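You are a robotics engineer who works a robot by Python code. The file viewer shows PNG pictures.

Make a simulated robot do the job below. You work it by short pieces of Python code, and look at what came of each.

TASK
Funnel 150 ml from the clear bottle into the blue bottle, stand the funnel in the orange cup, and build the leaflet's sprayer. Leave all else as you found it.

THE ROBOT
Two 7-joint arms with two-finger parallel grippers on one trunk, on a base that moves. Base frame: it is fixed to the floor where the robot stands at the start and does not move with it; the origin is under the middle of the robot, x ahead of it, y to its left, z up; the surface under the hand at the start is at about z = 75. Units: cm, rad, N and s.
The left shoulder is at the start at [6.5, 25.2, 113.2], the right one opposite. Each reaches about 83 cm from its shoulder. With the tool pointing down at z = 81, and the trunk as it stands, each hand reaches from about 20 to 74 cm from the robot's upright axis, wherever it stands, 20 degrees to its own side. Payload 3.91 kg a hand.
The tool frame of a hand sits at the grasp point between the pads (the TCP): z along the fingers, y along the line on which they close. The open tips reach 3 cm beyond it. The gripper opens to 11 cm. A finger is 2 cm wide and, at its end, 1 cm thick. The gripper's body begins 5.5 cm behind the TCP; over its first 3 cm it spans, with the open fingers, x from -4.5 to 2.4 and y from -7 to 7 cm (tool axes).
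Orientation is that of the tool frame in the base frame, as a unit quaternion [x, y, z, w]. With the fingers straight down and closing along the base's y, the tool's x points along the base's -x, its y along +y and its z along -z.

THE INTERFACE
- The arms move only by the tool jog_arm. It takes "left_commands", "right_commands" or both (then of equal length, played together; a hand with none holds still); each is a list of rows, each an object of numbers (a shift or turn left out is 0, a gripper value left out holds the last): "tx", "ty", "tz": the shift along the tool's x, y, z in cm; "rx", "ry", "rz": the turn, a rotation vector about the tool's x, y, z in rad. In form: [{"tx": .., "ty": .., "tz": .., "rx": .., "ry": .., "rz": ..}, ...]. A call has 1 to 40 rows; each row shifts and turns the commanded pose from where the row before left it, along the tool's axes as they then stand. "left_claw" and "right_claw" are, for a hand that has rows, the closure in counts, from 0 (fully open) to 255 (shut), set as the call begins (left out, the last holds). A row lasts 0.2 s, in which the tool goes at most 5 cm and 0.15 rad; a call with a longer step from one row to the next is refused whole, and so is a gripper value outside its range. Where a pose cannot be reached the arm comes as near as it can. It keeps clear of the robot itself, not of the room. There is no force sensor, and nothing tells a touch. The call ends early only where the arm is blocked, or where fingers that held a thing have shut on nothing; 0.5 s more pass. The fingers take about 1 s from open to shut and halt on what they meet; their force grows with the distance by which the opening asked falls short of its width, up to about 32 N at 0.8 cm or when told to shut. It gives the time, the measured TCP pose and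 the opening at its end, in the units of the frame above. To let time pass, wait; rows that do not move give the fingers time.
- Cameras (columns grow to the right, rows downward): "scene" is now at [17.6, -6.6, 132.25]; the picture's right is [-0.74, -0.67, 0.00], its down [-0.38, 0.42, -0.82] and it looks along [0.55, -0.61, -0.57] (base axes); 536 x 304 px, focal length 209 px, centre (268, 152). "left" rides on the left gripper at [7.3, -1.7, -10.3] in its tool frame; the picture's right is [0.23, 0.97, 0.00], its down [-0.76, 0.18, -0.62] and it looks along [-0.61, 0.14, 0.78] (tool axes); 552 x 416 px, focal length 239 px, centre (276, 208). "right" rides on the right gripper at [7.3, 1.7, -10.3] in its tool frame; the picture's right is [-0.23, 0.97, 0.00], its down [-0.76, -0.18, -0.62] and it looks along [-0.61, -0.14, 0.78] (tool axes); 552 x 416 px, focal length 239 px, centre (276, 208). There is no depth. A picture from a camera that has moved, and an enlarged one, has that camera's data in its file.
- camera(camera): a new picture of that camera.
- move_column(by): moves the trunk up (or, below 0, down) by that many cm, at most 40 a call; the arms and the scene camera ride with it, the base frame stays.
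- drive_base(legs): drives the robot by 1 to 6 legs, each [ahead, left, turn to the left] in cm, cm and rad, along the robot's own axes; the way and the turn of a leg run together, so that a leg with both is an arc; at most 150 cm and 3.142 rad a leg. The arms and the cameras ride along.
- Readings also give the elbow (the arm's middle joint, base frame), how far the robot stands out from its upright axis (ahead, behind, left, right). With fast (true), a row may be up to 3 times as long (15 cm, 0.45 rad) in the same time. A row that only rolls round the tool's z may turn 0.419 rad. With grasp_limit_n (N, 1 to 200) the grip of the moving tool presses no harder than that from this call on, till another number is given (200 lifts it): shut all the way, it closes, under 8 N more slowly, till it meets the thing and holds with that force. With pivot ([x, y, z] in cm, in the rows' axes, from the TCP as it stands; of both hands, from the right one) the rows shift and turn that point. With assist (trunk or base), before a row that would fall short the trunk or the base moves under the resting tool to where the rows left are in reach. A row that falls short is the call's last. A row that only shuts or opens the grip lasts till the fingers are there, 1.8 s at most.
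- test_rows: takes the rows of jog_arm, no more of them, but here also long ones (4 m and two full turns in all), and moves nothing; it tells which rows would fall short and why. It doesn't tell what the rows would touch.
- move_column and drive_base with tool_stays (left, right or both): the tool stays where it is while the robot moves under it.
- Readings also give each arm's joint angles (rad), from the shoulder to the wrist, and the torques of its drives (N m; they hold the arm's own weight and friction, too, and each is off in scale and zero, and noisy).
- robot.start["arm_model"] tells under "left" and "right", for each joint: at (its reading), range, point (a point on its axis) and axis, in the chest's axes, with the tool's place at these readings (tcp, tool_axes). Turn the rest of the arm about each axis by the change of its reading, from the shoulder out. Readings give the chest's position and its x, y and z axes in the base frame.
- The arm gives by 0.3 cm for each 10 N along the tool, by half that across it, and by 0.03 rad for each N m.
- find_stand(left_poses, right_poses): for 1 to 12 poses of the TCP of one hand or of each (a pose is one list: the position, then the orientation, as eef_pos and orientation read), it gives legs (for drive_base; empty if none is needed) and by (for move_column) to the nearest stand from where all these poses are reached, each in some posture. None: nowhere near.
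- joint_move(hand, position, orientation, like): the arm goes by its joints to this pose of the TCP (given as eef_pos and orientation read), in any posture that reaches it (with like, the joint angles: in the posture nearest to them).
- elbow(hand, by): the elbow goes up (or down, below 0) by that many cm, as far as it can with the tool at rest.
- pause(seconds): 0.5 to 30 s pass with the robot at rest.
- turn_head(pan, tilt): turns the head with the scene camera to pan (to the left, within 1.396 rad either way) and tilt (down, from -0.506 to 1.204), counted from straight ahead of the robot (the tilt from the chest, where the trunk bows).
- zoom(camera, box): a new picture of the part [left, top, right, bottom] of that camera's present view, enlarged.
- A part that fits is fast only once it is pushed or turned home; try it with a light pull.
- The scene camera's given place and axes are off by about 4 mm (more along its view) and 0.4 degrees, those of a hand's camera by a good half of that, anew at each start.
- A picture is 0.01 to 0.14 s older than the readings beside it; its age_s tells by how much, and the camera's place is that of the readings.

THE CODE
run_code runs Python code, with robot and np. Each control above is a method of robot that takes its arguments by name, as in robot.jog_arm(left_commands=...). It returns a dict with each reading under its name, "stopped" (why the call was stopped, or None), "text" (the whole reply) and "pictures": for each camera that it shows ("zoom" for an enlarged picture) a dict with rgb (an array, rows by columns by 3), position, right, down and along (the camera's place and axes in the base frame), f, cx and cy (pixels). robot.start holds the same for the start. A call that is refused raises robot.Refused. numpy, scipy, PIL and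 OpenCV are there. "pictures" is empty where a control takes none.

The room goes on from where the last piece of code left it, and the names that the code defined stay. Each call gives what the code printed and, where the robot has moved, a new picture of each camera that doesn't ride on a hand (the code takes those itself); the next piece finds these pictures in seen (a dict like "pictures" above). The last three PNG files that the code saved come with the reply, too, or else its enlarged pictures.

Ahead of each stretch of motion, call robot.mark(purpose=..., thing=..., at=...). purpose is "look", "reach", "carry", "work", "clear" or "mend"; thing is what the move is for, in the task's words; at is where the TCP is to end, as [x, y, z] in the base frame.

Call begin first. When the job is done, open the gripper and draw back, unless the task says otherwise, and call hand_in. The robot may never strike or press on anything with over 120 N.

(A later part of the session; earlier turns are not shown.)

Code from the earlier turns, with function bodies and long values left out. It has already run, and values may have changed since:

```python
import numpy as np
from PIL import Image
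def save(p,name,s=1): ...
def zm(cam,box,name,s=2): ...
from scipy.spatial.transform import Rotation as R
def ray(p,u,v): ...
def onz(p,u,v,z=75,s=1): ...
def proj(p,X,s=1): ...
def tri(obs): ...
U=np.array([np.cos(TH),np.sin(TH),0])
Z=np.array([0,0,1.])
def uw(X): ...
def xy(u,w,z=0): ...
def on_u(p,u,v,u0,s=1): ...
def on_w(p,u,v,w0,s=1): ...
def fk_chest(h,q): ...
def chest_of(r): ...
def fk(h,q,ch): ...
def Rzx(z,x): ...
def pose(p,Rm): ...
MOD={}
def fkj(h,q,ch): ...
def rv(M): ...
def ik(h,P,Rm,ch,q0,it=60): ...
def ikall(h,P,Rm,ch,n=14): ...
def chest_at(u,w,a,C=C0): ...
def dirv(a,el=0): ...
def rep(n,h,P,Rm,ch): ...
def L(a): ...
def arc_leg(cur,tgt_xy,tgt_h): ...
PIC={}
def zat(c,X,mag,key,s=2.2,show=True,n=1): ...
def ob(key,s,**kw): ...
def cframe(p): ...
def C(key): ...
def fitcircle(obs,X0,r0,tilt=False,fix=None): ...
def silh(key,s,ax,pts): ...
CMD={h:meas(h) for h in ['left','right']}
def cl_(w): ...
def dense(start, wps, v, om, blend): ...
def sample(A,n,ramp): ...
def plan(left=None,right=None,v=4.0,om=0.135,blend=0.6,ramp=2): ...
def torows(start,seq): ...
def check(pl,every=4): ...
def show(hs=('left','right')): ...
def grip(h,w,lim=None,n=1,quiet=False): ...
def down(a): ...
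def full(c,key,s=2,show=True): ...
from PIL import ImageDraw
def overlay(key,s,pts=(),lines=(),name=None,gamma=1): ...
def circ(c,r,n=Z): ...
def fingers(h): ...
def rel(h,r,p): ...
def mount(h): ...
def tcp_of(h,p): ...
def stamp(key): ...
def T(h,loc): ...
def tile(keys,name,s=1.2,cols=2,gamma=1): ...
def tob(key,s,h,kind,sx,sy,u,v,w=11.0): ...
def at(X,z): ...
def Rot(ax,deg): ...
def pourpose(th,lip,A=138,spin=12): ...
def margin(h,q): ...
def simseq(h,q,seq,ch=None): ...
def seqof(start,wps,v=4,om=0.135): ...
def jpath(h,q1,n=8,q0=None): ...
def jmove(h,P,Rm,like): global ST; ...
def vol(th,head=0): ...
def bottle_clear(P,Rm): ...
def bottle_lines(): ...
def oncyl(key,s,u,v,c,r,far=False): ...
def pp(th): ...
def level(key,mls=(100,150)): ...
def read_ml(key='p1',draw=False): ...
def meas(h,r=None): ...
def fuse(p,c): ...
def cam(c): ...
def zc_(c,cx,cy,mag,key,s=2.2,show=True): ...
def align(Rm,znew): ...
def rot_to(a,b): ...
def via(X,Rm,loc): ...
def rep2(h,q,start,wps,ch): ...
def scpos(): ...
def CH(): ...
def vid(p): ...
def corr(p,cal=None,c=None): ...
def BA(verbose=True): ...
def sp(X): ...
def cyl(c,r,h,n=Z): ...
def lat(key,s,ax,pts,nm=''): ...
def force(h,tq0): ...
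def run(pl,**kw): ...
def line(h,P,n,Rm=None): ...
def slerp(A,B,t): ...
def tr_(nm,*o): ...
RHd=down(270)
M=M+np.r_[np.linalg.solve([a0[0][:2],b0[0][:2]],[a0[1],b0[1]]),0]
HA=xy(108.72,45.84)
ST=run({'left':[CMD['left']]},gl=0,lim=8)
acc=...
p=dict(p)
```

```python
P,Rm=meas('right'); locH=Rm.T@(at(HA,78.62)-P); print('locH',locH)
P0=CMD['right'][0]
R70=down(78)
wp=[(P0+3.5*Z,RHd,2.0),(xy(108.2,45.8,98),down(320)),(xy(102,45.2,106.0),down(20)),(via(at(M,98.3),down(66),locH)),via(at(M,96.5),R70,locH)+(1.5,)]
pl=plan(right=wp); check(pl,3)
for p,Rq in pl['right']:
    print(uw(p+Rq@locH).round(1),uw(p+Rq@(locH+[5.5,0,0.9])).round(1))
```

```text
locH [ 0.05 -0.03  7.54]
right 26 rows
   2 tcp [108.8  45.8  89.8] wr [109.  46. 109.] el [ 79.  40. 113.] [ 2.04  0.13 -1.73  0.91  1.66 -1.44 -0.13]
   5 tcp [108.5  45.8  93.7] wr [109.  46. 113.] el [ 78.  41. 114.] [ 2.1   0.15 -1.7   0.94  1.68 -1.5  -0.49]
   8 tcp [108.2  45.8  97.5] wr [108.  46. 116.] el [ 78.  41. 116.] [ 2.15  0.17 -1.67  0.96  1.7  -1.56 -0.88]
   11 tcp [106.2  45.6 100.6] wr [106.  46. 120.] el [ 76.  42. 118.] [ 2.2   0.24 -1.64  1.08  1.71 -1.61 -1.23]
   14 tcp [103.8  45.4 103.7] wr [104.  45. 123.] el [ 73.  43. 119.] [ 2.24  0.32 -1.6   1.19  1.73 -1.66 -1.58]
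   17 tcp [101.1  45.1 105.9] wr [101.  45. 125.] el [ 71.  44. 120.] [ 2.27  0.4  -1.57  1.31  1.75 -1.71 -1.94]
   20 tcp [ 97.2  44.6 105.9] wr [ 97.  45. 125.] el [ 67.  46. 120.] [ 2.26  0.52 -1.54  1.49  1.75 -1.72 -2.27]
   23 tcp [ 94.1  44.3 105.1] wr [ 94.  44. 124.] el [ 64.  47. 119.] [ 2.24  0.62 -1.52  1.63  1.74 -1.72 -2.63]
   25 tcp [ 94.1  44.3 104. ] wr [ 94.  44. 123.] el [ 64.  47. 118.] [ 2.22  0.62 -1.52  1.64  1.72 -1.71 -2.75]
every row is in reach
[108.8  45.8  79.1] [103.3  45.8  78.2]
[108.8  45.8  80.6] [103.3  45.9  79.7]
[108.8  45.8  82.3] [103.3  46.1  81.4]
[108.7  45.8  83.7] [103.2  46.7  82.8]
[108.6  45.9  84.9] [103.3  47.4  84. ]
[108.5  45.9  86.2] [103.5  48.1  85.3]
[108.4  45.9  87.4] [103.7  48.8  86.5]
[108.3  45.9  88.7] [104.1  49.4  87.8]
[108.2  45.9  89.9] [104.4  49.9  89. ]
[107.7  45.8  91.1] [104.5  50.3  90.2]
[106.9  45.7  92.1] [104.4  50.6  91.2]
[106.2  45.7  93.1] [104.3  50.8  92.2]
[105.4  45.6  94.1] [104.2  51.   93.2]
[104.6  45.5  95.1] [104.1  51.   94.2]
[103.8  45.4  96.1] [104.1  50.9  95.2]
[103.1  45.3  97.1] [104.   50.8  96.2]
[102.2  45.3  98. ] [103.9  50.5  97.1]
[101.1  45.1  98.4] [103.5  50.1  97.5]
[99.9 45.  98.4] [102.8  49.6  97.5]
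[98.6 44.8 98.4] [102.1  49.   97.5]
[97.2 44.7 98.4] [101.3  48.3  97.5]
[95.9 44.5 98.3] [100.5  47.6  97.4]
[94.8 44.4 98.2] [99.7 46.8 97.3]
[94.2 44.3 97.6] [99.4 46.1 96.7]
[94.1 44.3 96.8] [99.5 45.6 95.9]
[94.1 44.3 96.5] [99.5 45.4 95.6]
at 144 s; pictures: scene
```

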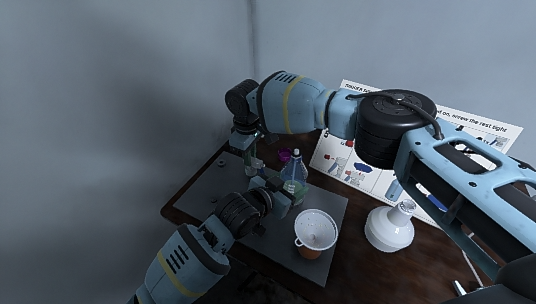

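```python
robot.mark(purpose='carry',thing='spray head',at=L(pl['right'][-1][0]))
r=run(pl)
zat('scene',at(M,96.5),6,'s1',2.5,n=3); zat('right',at(M,96.5),3.5,'r1',n=3)
```

```text
t 149.7 chest [ 75.44  -3.61 114.08]
right tcp [ 93.99  44.35 103.99] err [-0.09  0.06 -0.04] rot [-0.04  0.15  0.06] grip 1.67 el [ 63.  47. 119.] q [ 2.23  0.63 -1.53  1.65  1.73 -1.7  -2.75] tq [17.98, 0.01, 8.64, -1.34, 0.1, 0.11, 0.15]
at 150 s; pictures: scene, s1.png, r1.png
```

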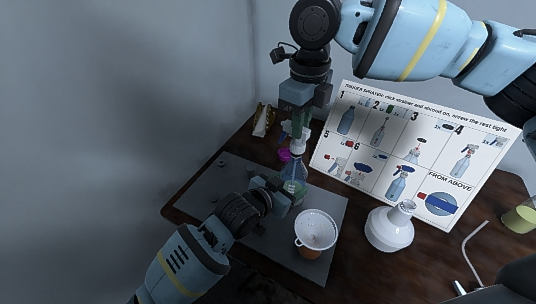

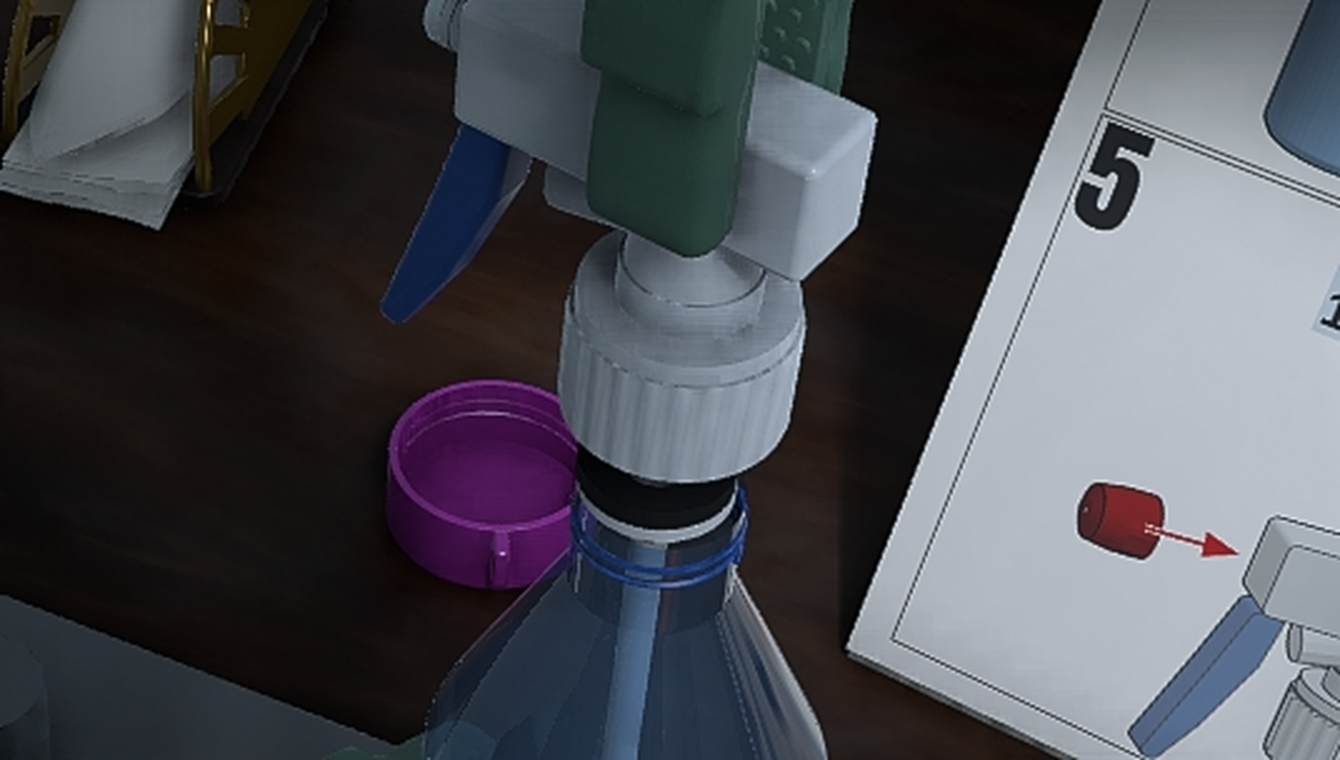

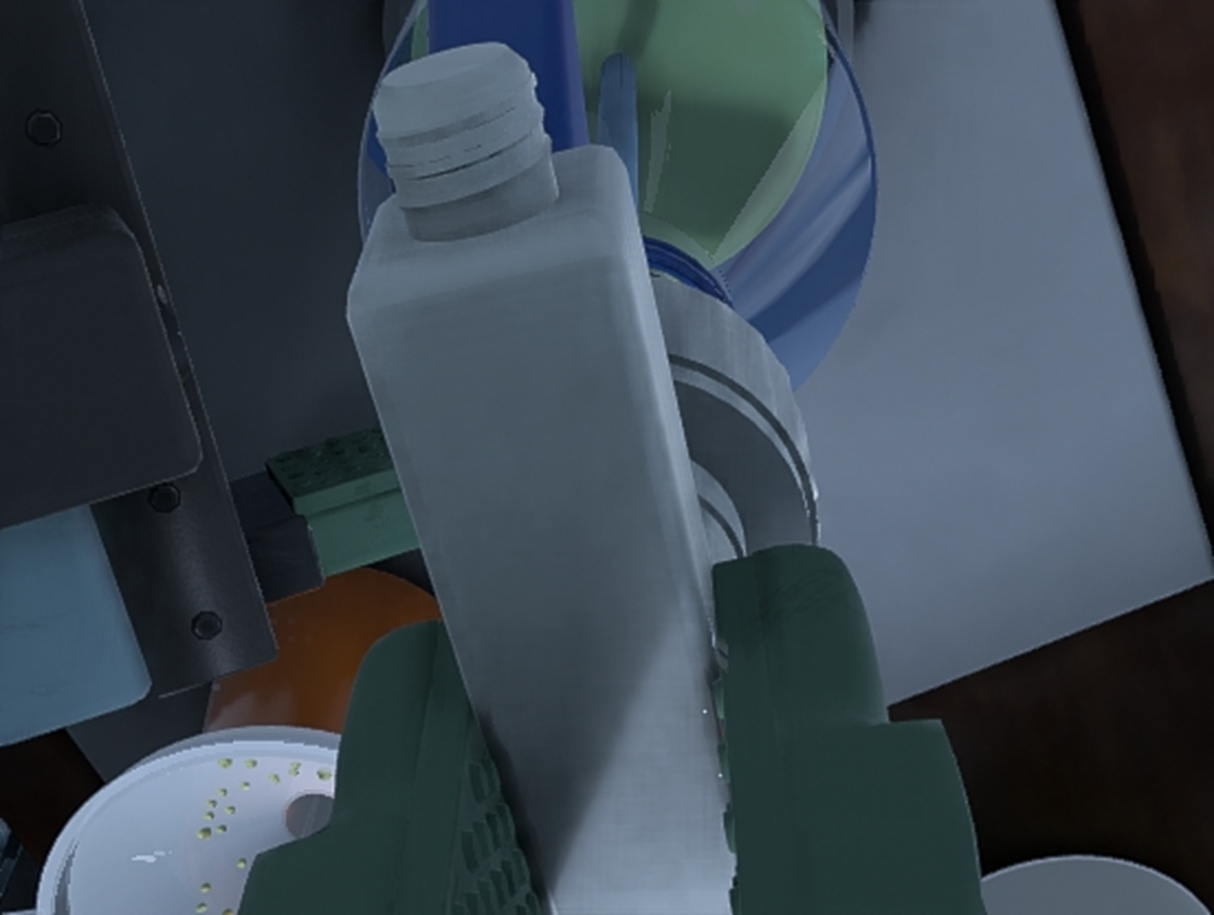

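```python
Hc=T('right',locH); print('collar',uw(Hc),'M',uw(M))
overlay('s1',2.5,lines=[circ(Hc,1.85),circ(at(M,94.6),1.37),circ(at(M,95.25),1.3),circ(at(M,93.0),1.37)],gamma=0.7)
overlay('r1',2.2,lines=[circ(Hc,1.85),circ(at(M,94.6),1.37),circ(at(M,88),3.57),circ(at(M,94.0),1.44)],gamma=0.7)
zc_('scene',385,178,3.2,'lf',2.5)
```

```text
collar [94.07 44.34 96.46] M [94.14 44.28 94.64]
at 150 s; pictures: s1.png, r1.png, lf.png
```

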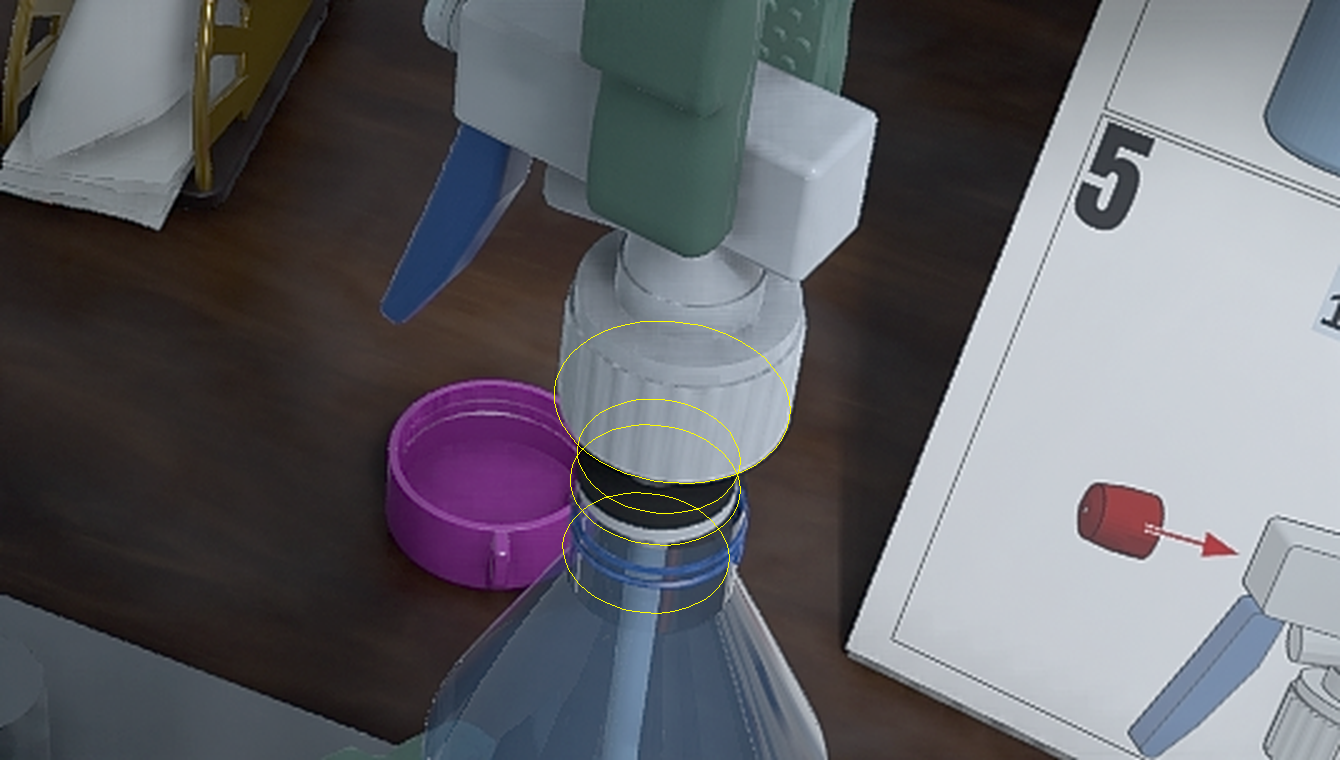

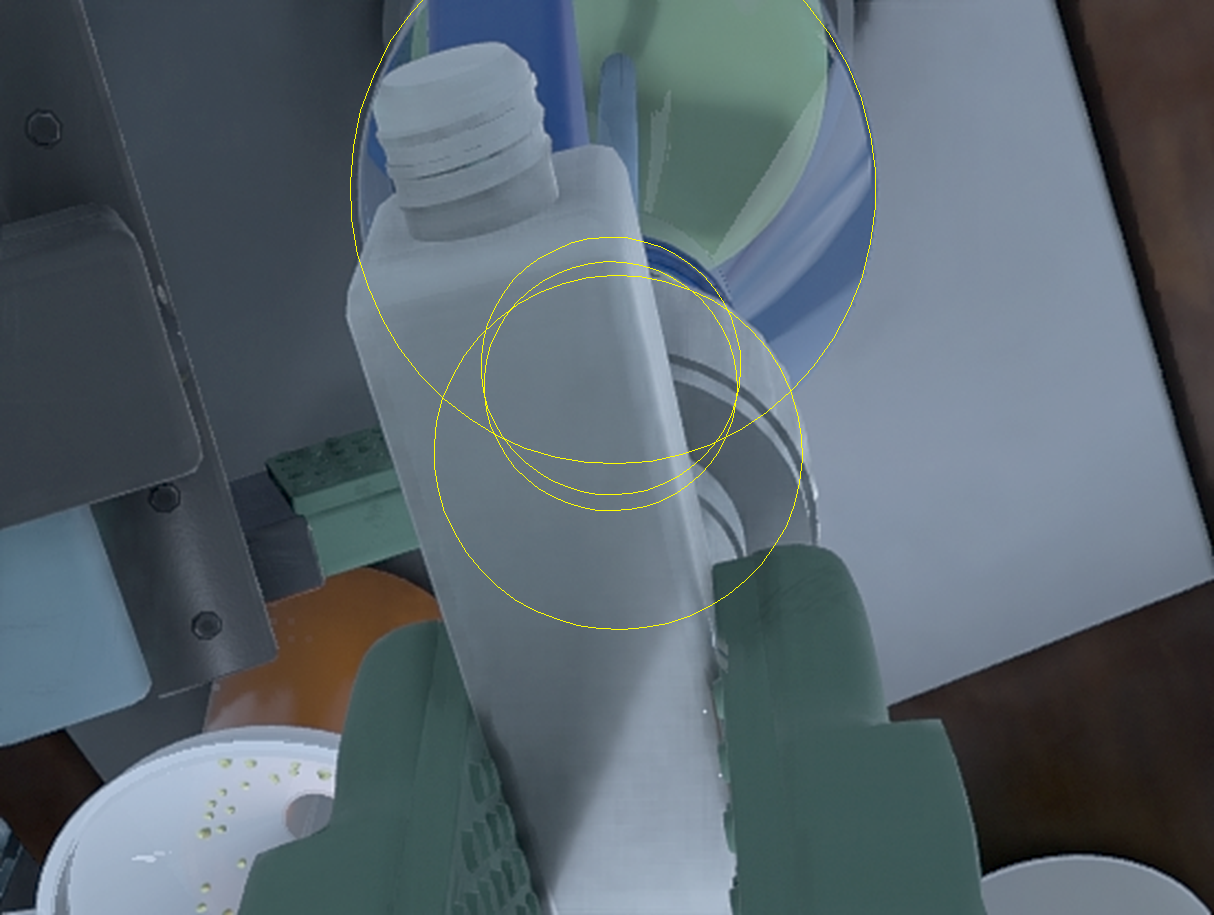

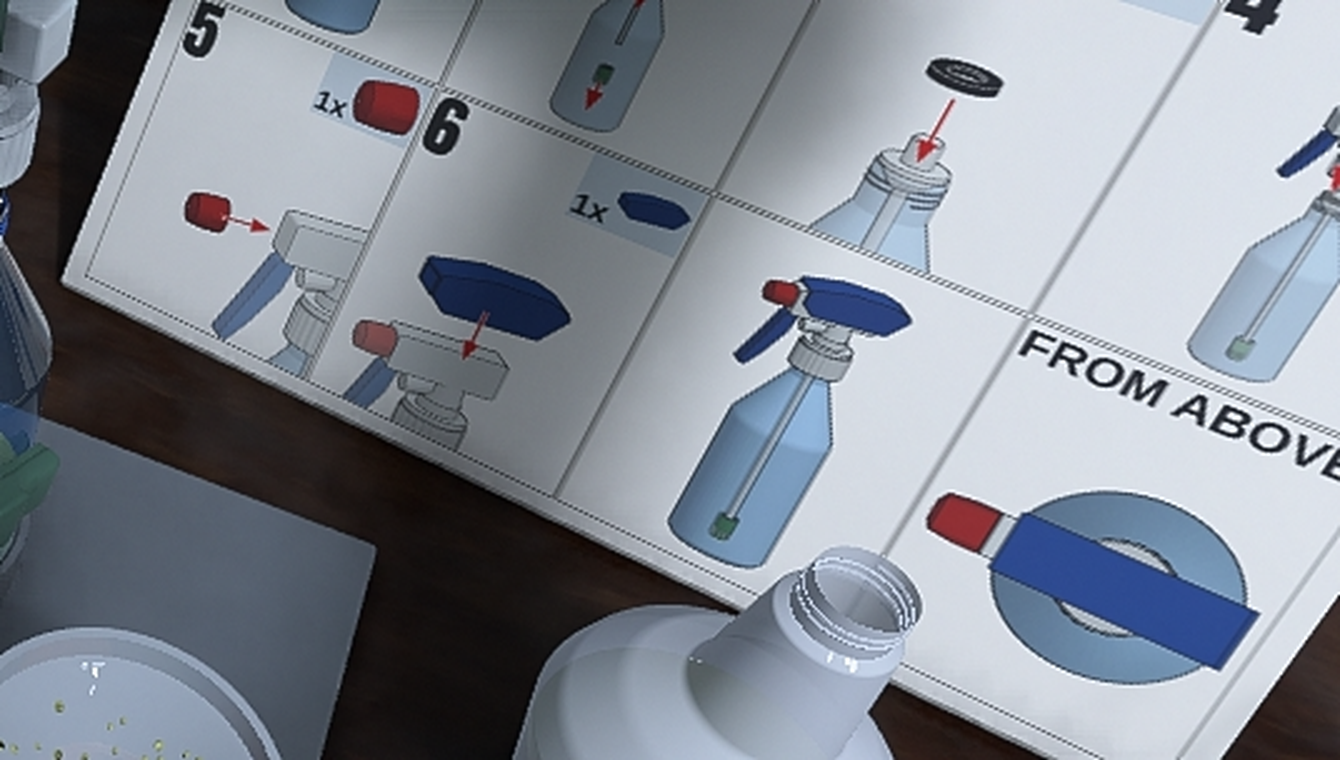

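```python
zc_('scene',440,202,6,'lfA',2.5,False); zc_('scene',400,178,6,'lfB',2.5,False); zc_('scene',345,168,6,'lfC',2.5,False)
for k in ['lfA','lfB','lfC']: PIC[k]['cam']='scene'
Pa=CMD['right'][0]+0.05*U; zc0=96.46; za=Pa[2]
def colP(z): return at(Pa,za+(z-zc0))
robot.mark(purpose='carry',thing='spray head',at=L(colP(94.0)))
r=run({'right':line('right',colP(94.75),5)}); tq0=np.array(ST['right_joint torques']); tqL=np.array(ST['left_joint torques'])
print(uw(T('right',locH)))
zat('scene',at(M,95.5),6,'s2',2.5,n=3)
```

```text
t 151.0 chest [ 75.44  -3.61 114.08]
right tcp [ 94.03  44.3  102.28] err [-0.11  0.   -0.05] rot [0.01 0.07 0.  ] grip 1.67 el [ 63.  47. 118.] q [ 2.2   0.64 -1.54  1.66  1.71 -1.68 -2.74] tq [18.1, 0.34, 8.62, -0.79, 0.12, 0.09, 0.12]
[94.09 44.28 94.74]
at 151 s; pictures: scene, s2.png
```

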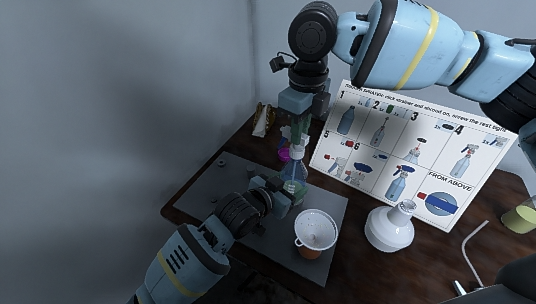

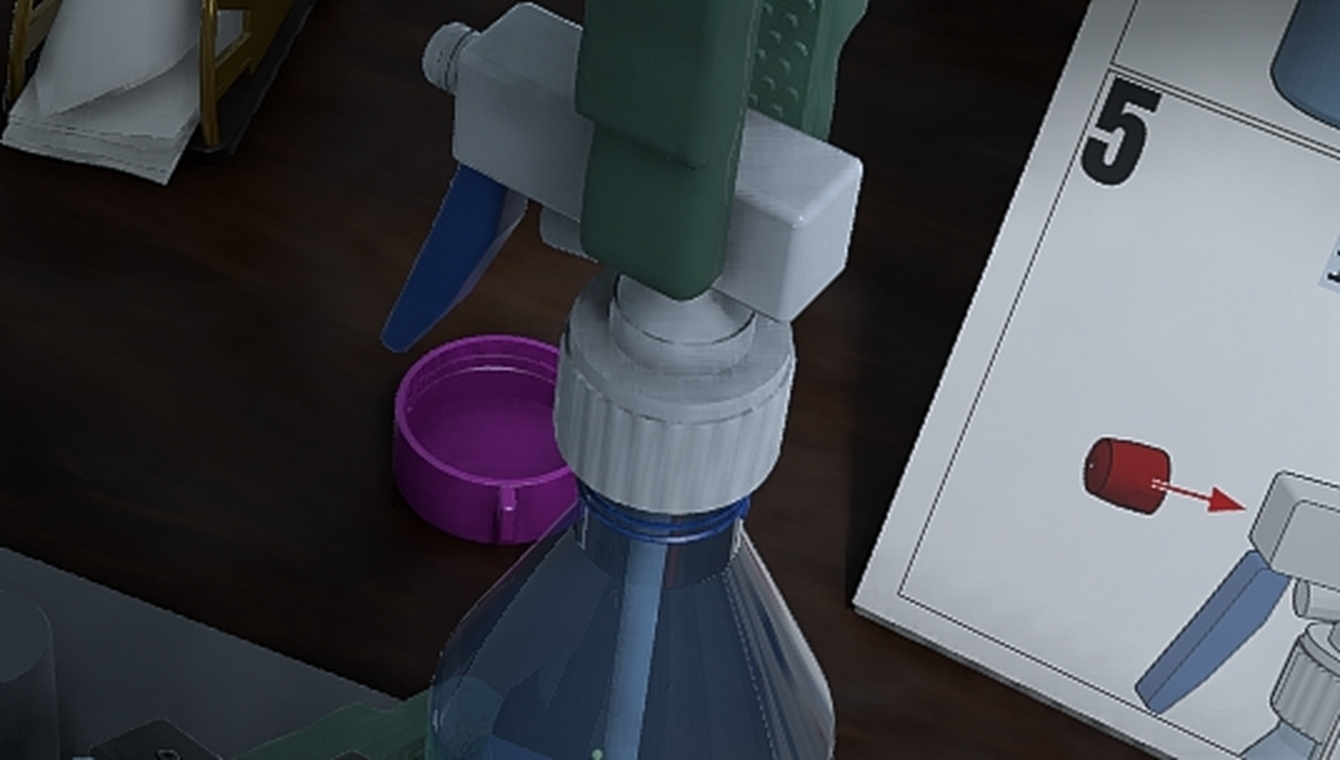

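```python
for z in [94.2,93.85,93.5,93.2]:
    r=run({'right':line('right',colP(z),2)},quiet=True); F=force('right',tq0)
    print(z,uw(T('right',locH)),'F',F,'FL',force('left',tqL))
    if F[2]>2.5: break
zat('scene',at(M,95.5),6,'s3',2.5,n=3)
```

```text
94.2 [94.13 44.35 94.48] F [-1.12 -1.26  4.33] FL [ 0.73  1.58 -1.02]
at 152 s; pictures: scene, s3.png
```

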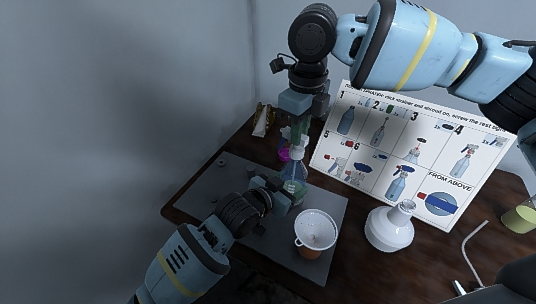

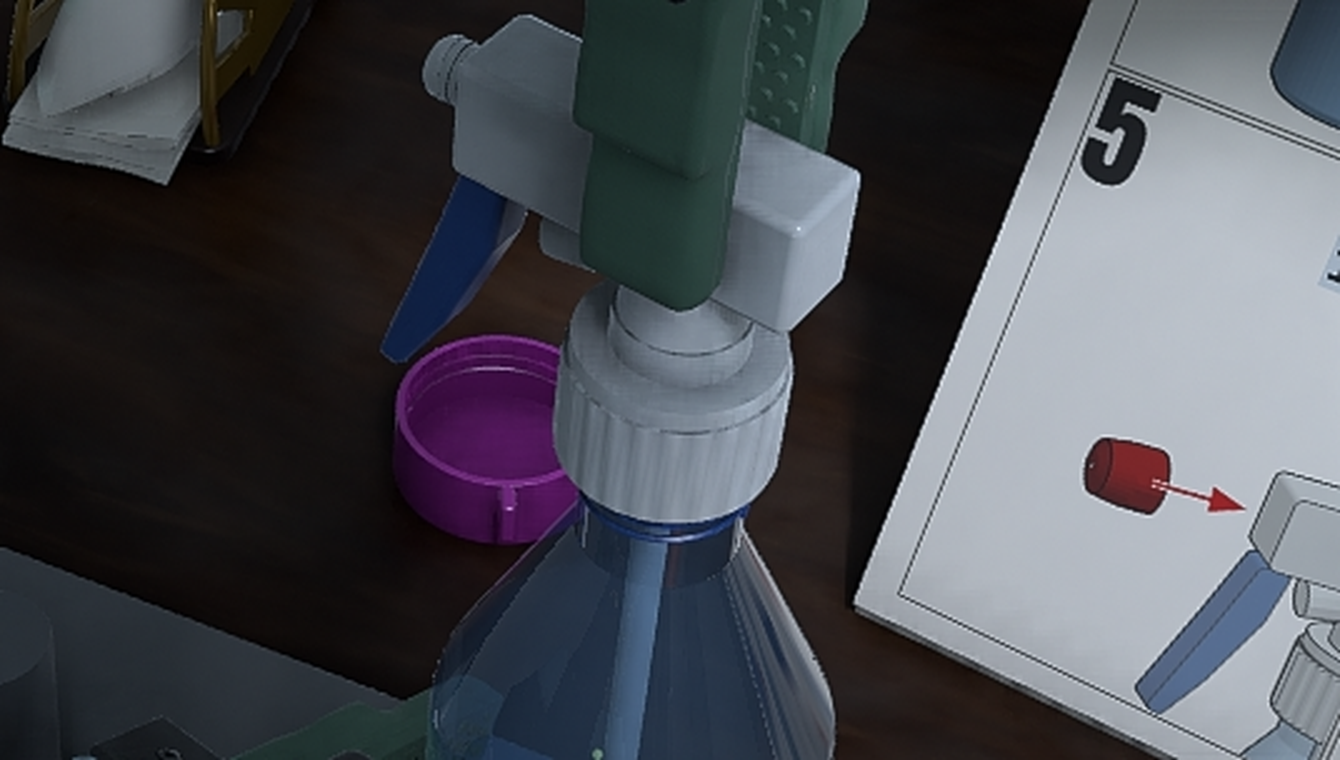

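```python
def screw(h,deg,adv,step=0.3,quiet=True,**kw):
    P0,R0_=CMD[h]; a=np.radians(deg); n=int(np.ceil(abs(a)/step+1))
    t=np.arange(n)+.5; w=np.minimum(1,np.minimum(t,n-t)/1.0); s=np.cumsum(w)/w.sum()
    seq=[(P0+R0_[:,2]*adv*x,R0_@R.from_rotvec([0,0,a*x]).as_matrix()) for x in s]
    return run({h:seq},quiet=quiet,**kw)
def azof(v): q=uw(v); return np.degrees(np.arctan2(q[0],q[1]))%360
full('left','l1',show=False)
robot.mark(purpose='work',thing='spray head',at=L(colP(93.9)))
try:
    r=screw('right',160,0.14)
    print(uw(T('right',locH)),'F',force('right',tq0),'FL',force('left',tqL)); show()
except robot.Refused as e: print(e)
zat('scene',at(M,95.5),6,'s4',2.5,n=3); full('left','l2')
```

```text
[94.05 44.32 94.02] F [ 0.58  0.21 -0.71] FL [-0.92  3.77 -0.48]
left tcp [94.49 42.43 84.31] err [-0.16 -0.05 -0.04] rot [ 0.12 -0.03  0.02] grip 7.09 el [107.  -4.  86.] q [ 1.03  0.04 -0.98  1.56  0.45 -0.65  0.04] tq [13.32, -6.48, 4.94, 7.4, -0.28, 0.48, 0.03]
right tcp [ 94.1   44.28 101.55] err [-0.04 -0.02 -0.08] rot [-0.03  0.02 -0.01] grip 1.67 el [ 63.  47. 120.] q [ 2.27  0.63 -1.68  1.66  1.76 -1.58  0.04] tq [18.19, -0.78, 8.73, -1.56, 0.24, -0.07, 0.05]
at 154 s; pictures: scene, s4.png, l2.png
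```

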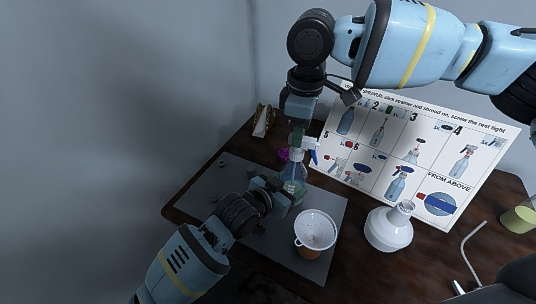

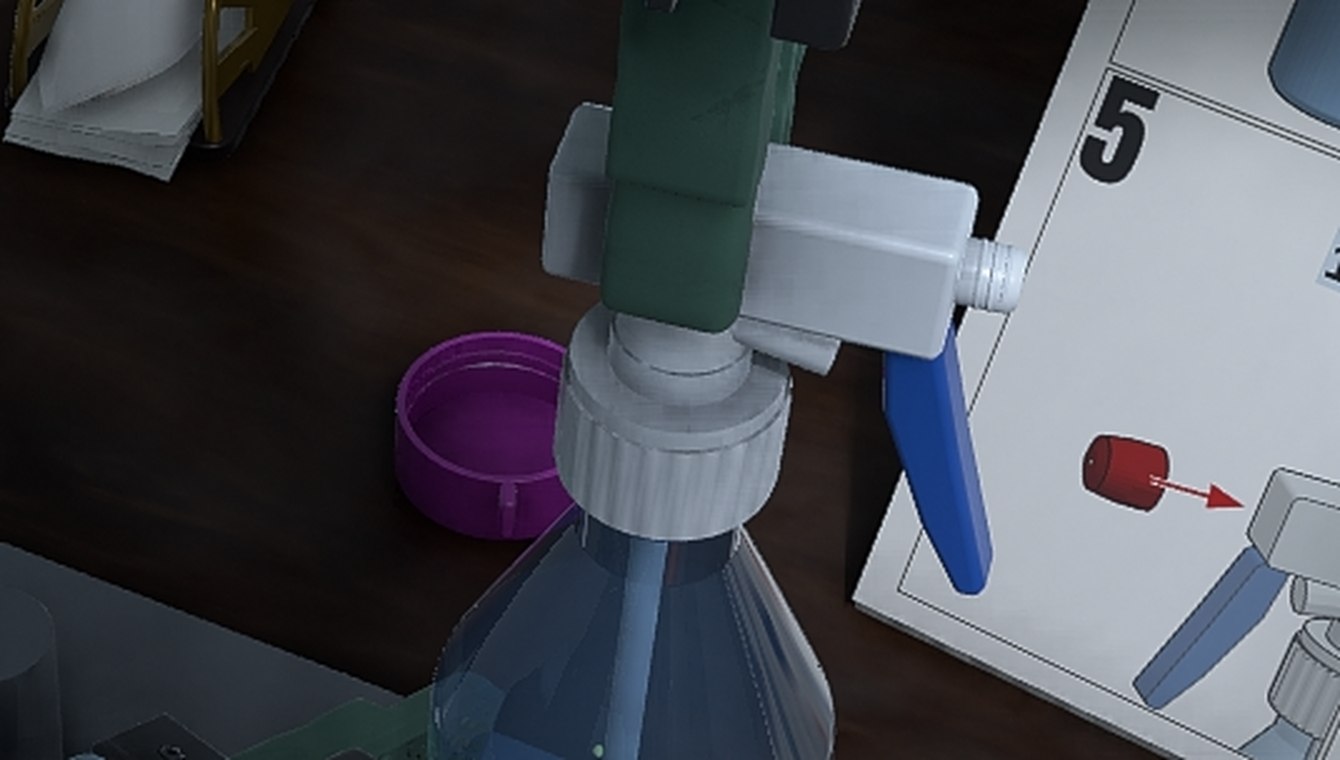

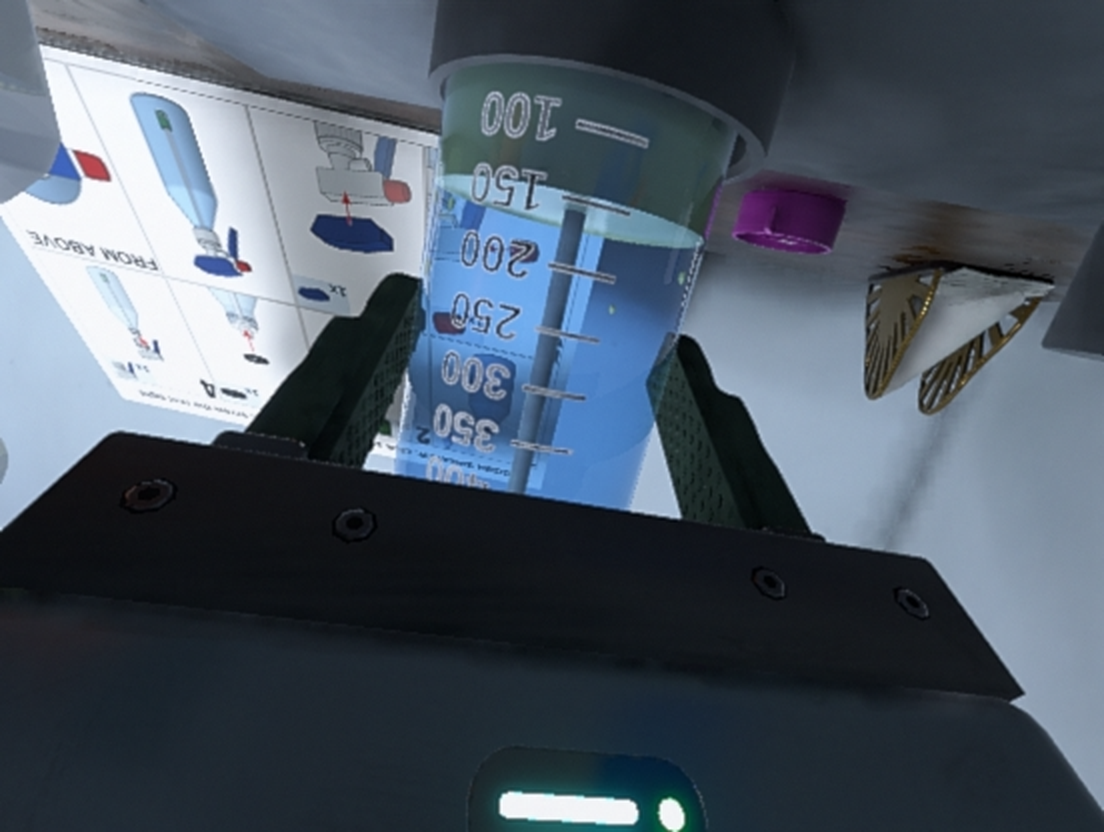

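```python
r=screw('right',160,0.42)
print(uw(T('right',locH)),'cmd',CMD['right'][0][2]-za+zc0,'F',force('right',tq0),'FL',force('left',tqL)); show()
zat('scene',at(M,95.5),6,'s5',2.5,n=3); full('left','l3')
```

```text
[94.01 44.27 93.72] cmd 93.64 F [-2.05 -0.35 -0.23] FL [-0.43  4.15 -1.35]
left tcp [94.57 42.49 84.37] err [-0.09  0.01  0.02] rot [0.11 0.21 0.  ] grip 7.08 el [108.  -3.  86.] q [ 1.04  0.05 -0.99  1.57  0.44 -0.65  0.07] tq [13.93, -6.96, 4.97, 7.83, -0.15, 0.61, 0.1]
right tcp [ 93.99  44.35 101.26] err [-0.15  0.05  0.04] rot [ 0.19 -0.08 -0.01] grip 1.67 el [ 63.  46. 123.] q [ 2.4   0.61 -1.86  1.67  1.86 -1.47  2.8 ] tq [18.32, -1.03, 8.8, -2.24, 0.14, 0.43, 0.15]
at 157 s; pictures: scene, s5.png, l3.png
```

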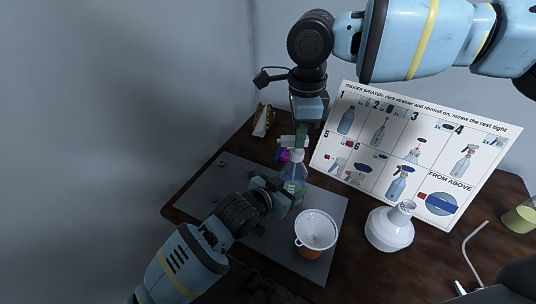

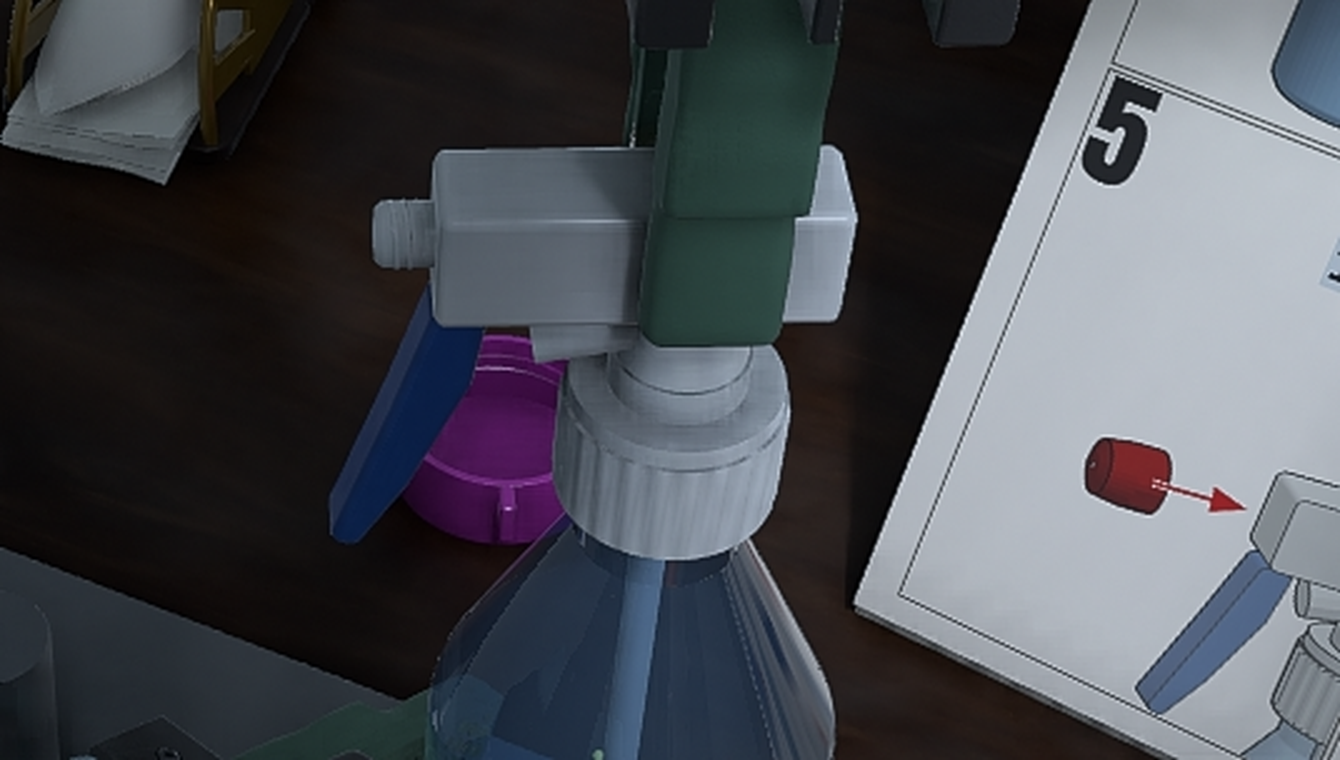

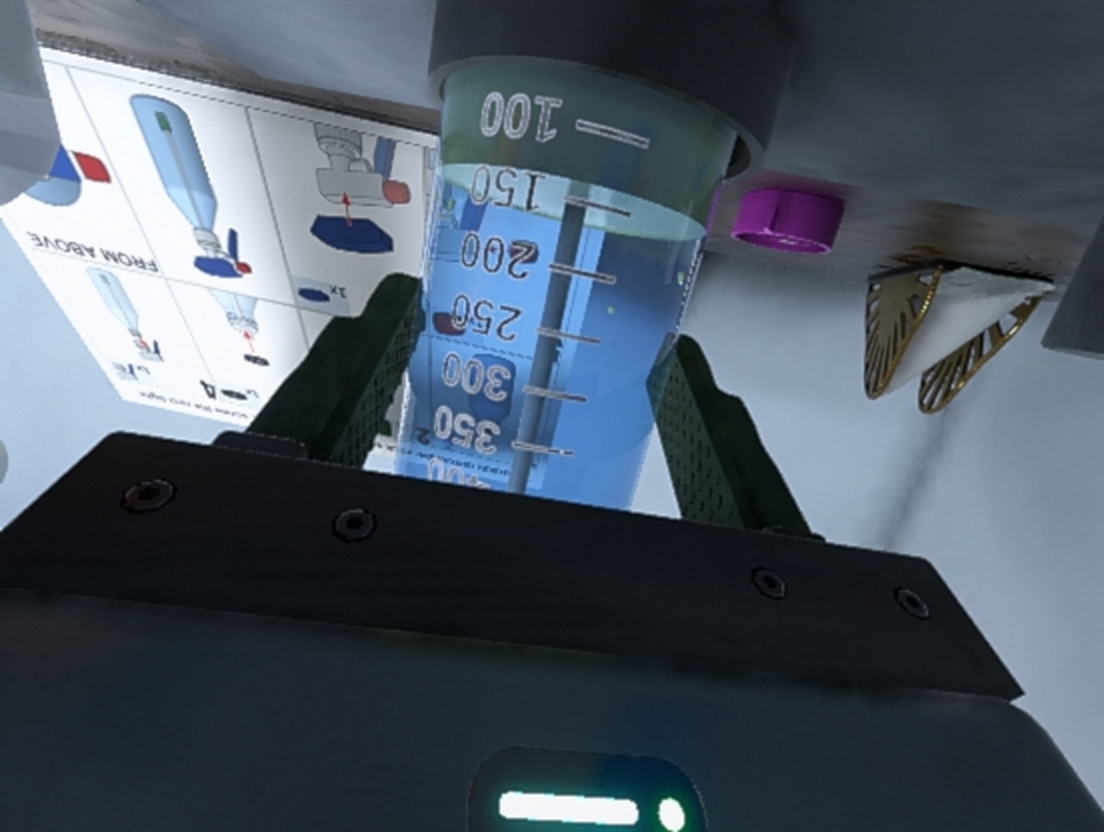

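```python
def zavg(c,u,v,mag,key,n=6,s=2.2,gamma=0.8):
    p=zc_(c,u,v,mag,key,s,False); acc=p['rgb'].astype(float)
    for i in range(n-1): acc+=zc_(c,u,v,mag,key,s,False)['rgb']
    p=dict(p); p['rgb']=(acc/n).round().astype('uint8'); p['cam']=c; PIC[key]=p
    overlay(key,s,gamma=gamma); return p
zavg('left',292,100,4,'lv2')
zat('scene',at(M,81),6,'s6',2.5,n=3); overlay('s6',2.5,gamma=0.7)
print(list(PIC.keys()))
```

```text
['s1a', 's1b', 's1c', 's1d', 'l1a', 's1e', 'za', 'zb', 'zd', 'ze', 'zf', 'S0', 'S1', 'zc', 'R1', 'L1', 'R0', 'l1b', 'l1c', 'r1a', 's1f', 'l1d', 's1g', 'L2', 's2a', 'l2a', 'fl-1', 'fl1', 'fr-1', 'fr1', 'r2a', 'l3a', 's3a', 's4a', 'l4a', 's4b', 's4c', 's4d', 's4e', 's4f', 'L4', 's5a', 'l5a', 'R6', 'L6', 's6a', 'r6a', 'l6a', 'l6b', 's7a', 's8a', 'l8a', 's8b', 'p1', 'p1b', 'p0', 'l9a', 's9a', 's10a', 'l11a', 's11a', 's12a', 'l12a', 's13a', 'S14', 's14a', 'L0', 'L15', 'l15a', 'R15', 'r15a', 'l16a', 's16a', 's16b', 'l16b', 'l16c', 'l17a', 'l18a', 'l19a', 'r19a', 's19a', 'l20a', 'r20a', 'l21a', 'r21a', 's22a', 'r23a', 's23a', 'l23a', 'r24a', 's24a', 's25a', 's25b', 's26a', 'r26a', 'l26a', 's27a', 'r27a', 's28a', 'r28a', 's29a', 'r29a', 'l30a', 'r30a', 's30a', 'l31a', 'r31a', 's31a', 'l32a', 'r32a', 'l33a', 's34a', 'L34', 'r34a', 'l35a', 's35a', 'l36a', 'r36a', 'r37a', 'L37', 's37a', 'l37a', 'l37b', 'r38a', 's38a', 'l38a', 's0', 'l0', 'r0', 'lv', 's1', 'r1', 'lf', 'lfA', 'lfB', 'lfC', 's2', 's3', 'l1', 's4', 'l2', 's5', 'l3', 'lv2', 's6']
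at 158 s; pictures: lv2.png, s6.png
```

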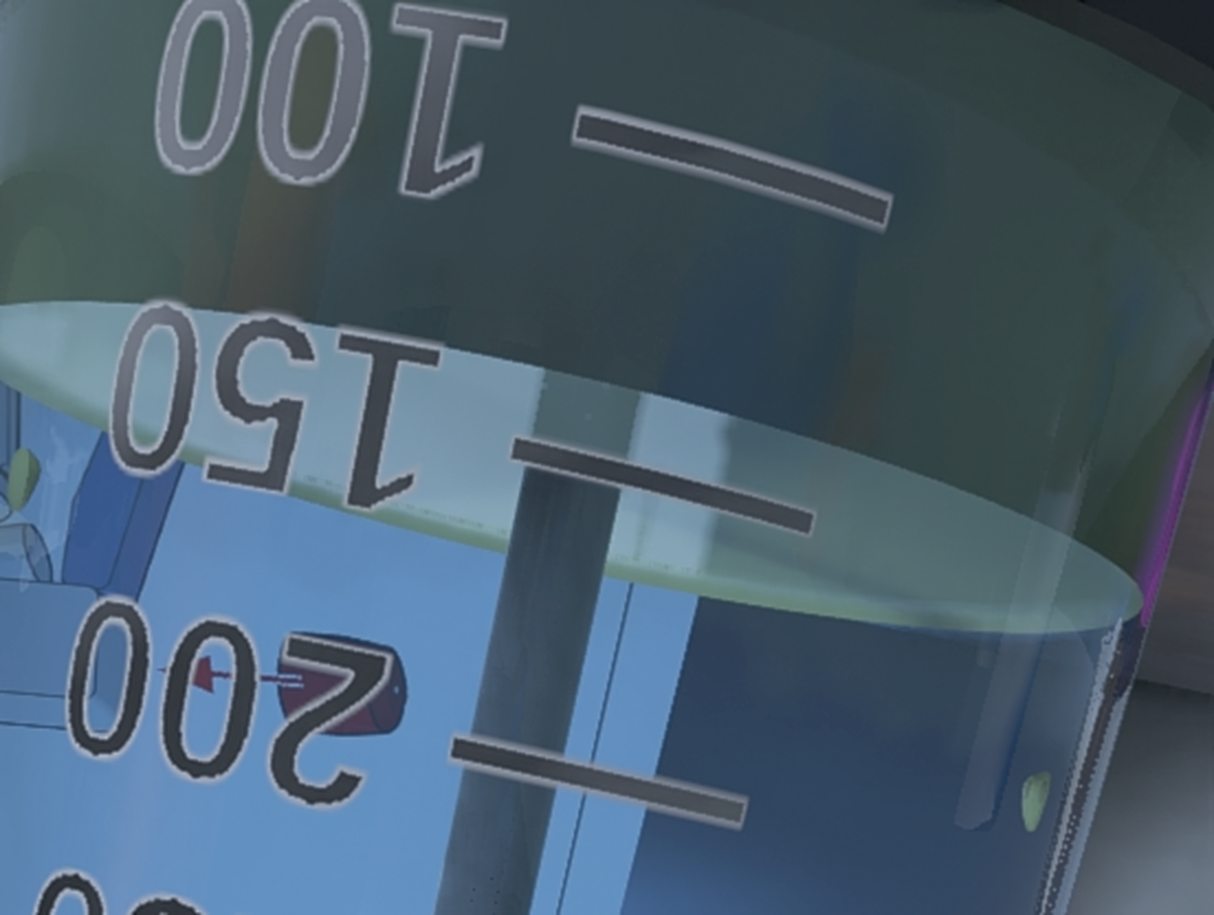

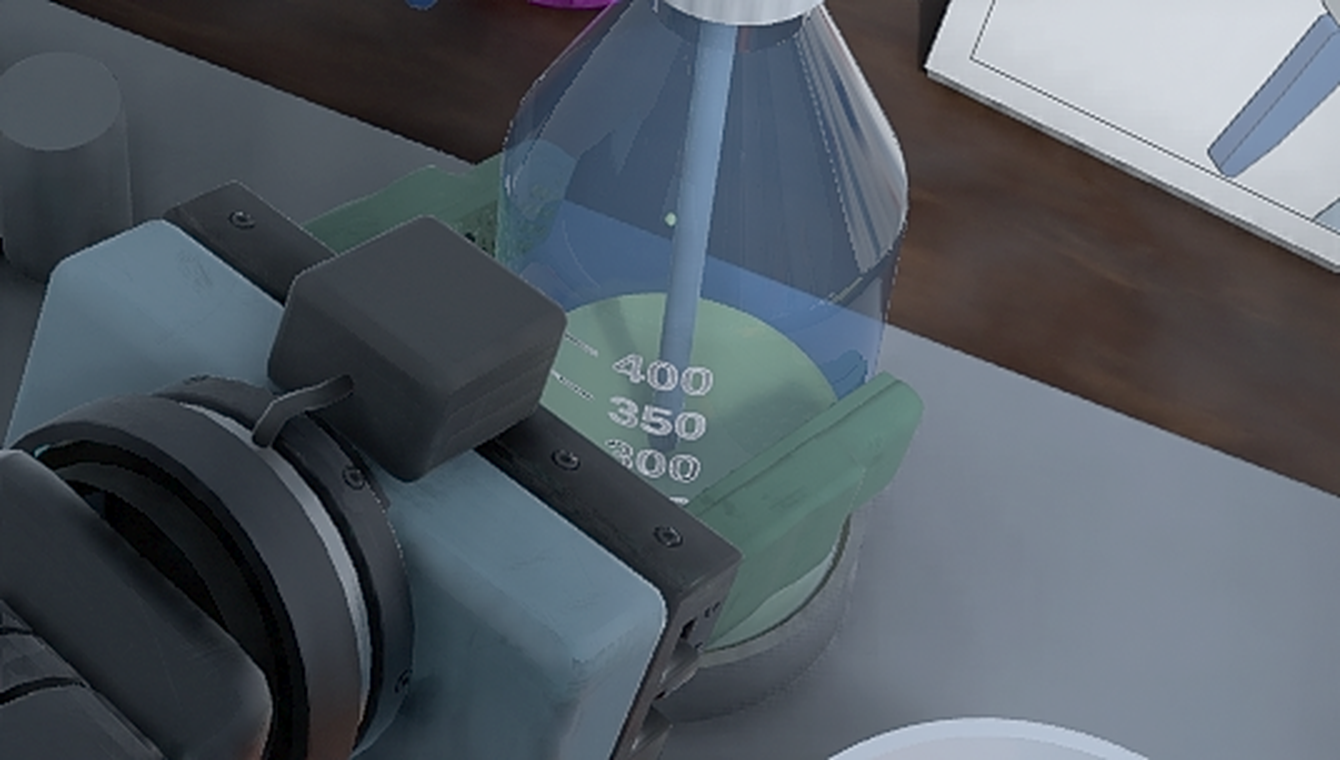

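```python
X=at(M,80.5); lst=[]
for k,p in PIC.items():
    try: q=C(k)
    except Exception as e: q=p
    try:
        u,v=proj(q,X); h,w=q['rgb'].shape[:2]; d=X-np.array(q['position']); z=d@np.array(q['along'])
        if z>0 and 0<u<w and 0<v<h: lst.append(k); print(k,p.get('cam'),'px/cm %.1f'%(q['f']/z),'from',uw(np.array(q['position'])).round(),'elev %.0f'%np.degrees(np.arcsin(-d[2]/np.linalg.norm(d))))
    except Exception as e: print(k,'err',e)
```

```text
s1c scene px/cm 14.9 from [ 72.   9. 130.] elev 50
za scene px/cm 7.1 from [ 19.   3. 132.] elev 31
zb scene px/cm 5.6 from [ 19.   3. 132.] elev 31
zf scene px/cm 11.4 from [ 19.   3. 132.] elev 31
S0 scene px/cm 2.1 from [ 19.   3. 132.] elev 31
S1 scene px/cm 3.2 from [ 72.   9. 130.] elev 50
zc right px/cm 6.6 from [ 34.  32. 120.] elev 33
L1 left px/cm 5.3 from [ 66.  26. 117.] elev 48
R0 right px/cm 3.5 from [ 34.  32. 120.] elev 33
L2 left px/cm 8.6 from [ 66.  38. 106.] elev 42
l4a left px/cm 21.5 from [ 92.  38. 118.] elev 79
s4b scene px/cm 8.4 from [ 72.   9. 130.] elev 50
L4 left px/cm 7.2 from [ 92.  38. 118.] elev 79
l5a left px/cm 19.2 from [ 92.  38. 110.] elev 77
L6 left px/cm 7.7 from [105.  36. 118.] elev 70
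l8a left px/cm 20.1 from [105.  36. 118.] elev 70
s8b scene px/cm 19.5 from [ 72.   9. 130.] elev 50
p1 scene px/cm 19.4 from [ 72.   9. 130.] elev 50
p0 scene px/cm 19.5 from [ 72.   9. 130.] elev 50
l9a left px/cm 46.4 from [105.  36. 118.] elev 70
s9a scene px/cm 19.4 from [ 72.   9. 130.] elev 50
l11a left px/cm 19.2 from [ 92.  38. 110.] elev 77
s12a scene px/cm 16.2 from [ 72.   9. 130.] elev 50
S14 scene px/cm 3.7 from [ 68.   7. 128.] elev 46
L15 left px/cm 7.9 from [ 94.  23. 105.] elev 49
r26a right px/cm 29.1 from [ 87.  45. 127.] elev 81
s28a scene px/cm 14.9 from [ 84.   9. 131.] elev 54
s34a scene px/cm 13.8 from [ 84.   9. 131.] elev 54
L34 left px/cm 12.1 from [ 97.  33. 103.] elev 63
r34a right px/cm 18.0 from [ 75.  50. 111.] elev 56
s35a scene px/cm 14.8 from [ 84.   9. 131.] elev 54
L37 left px/cm 18.7 from [97. 31. 82.] elev 5
s37a scene px/cm 12.1 from [ 84.   9. 131.] elev 54
l37a left px/cm 93.4 from [97. 31. 82.] elev 5
s38a scene px/cm 20.7 from [ 84.   9. 131.] elev 54
l38a left px/cm 37.1 from [96. 31. 82.] elev 5
s0 scene px/cm 3.4 from [ 84.   9. 131.] elev 54
l0 left px/cm 18.6 from [96. 31. 82.] elev 5
lv left px/cm 74.3 from [96. 31. 82.] elev 5
r1 right px/cm 27.0 from [101.  47. 114.] elev 78
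l1 left px/cm 18.5 from [96. 31. 82.] elev 5
l2 left px/cm 18.5 from [96. 31. 82.] elev 4
l3 left px/cm 18.6 from [96. 31. 82.] elev 5
lv2 left px/cm 74.4 from [96. 31. 82.] elev 5
s6 scene px/cm 20.7 from [ 84.   9. 131.] elev 54
at 158 s; pictures: none, as the robot has not moved
```

```python
def crop(key,X,half,sc,name,lines=(),gamma=0.7,pts=()):
    q=C(key); u,v=proj(q,X); d=X-np.array(q['position']); k=q['f']/(d@np.array(q['along'])); s=sc/k
    a=255*(np.asarray(q['rgb'])/255.)**gamma; im=Image.fromarray(a.astype('uint8'))
    box=(u-half*k,v-half*k,u+half*k,v+half*k); N=int(2*half*sc)
    im=im.transform((N,N),Image.EXTENT,box,Image.BICUBIC); dr=ImageDraw.Draw(im)
    f=lambda Y:tuple((np.array(proj(q,Y))-box[:2])*s)
    for ln in lines:
        for Y in ln: x,y=f(Y); dr.ellipse([x-1,y-1,x+1,y+1],fill='red')
    im.save(name); CR[name]=(key,box,s); return im
CR={}
for k in ['s12a','s28a','s38a']: crop(k,at(M,81.5),6,80,'c_'+k+'.png')
```

```text
at 158 s; pictures: c_s12a.png, c_s28a.png, c_s38a.png
```

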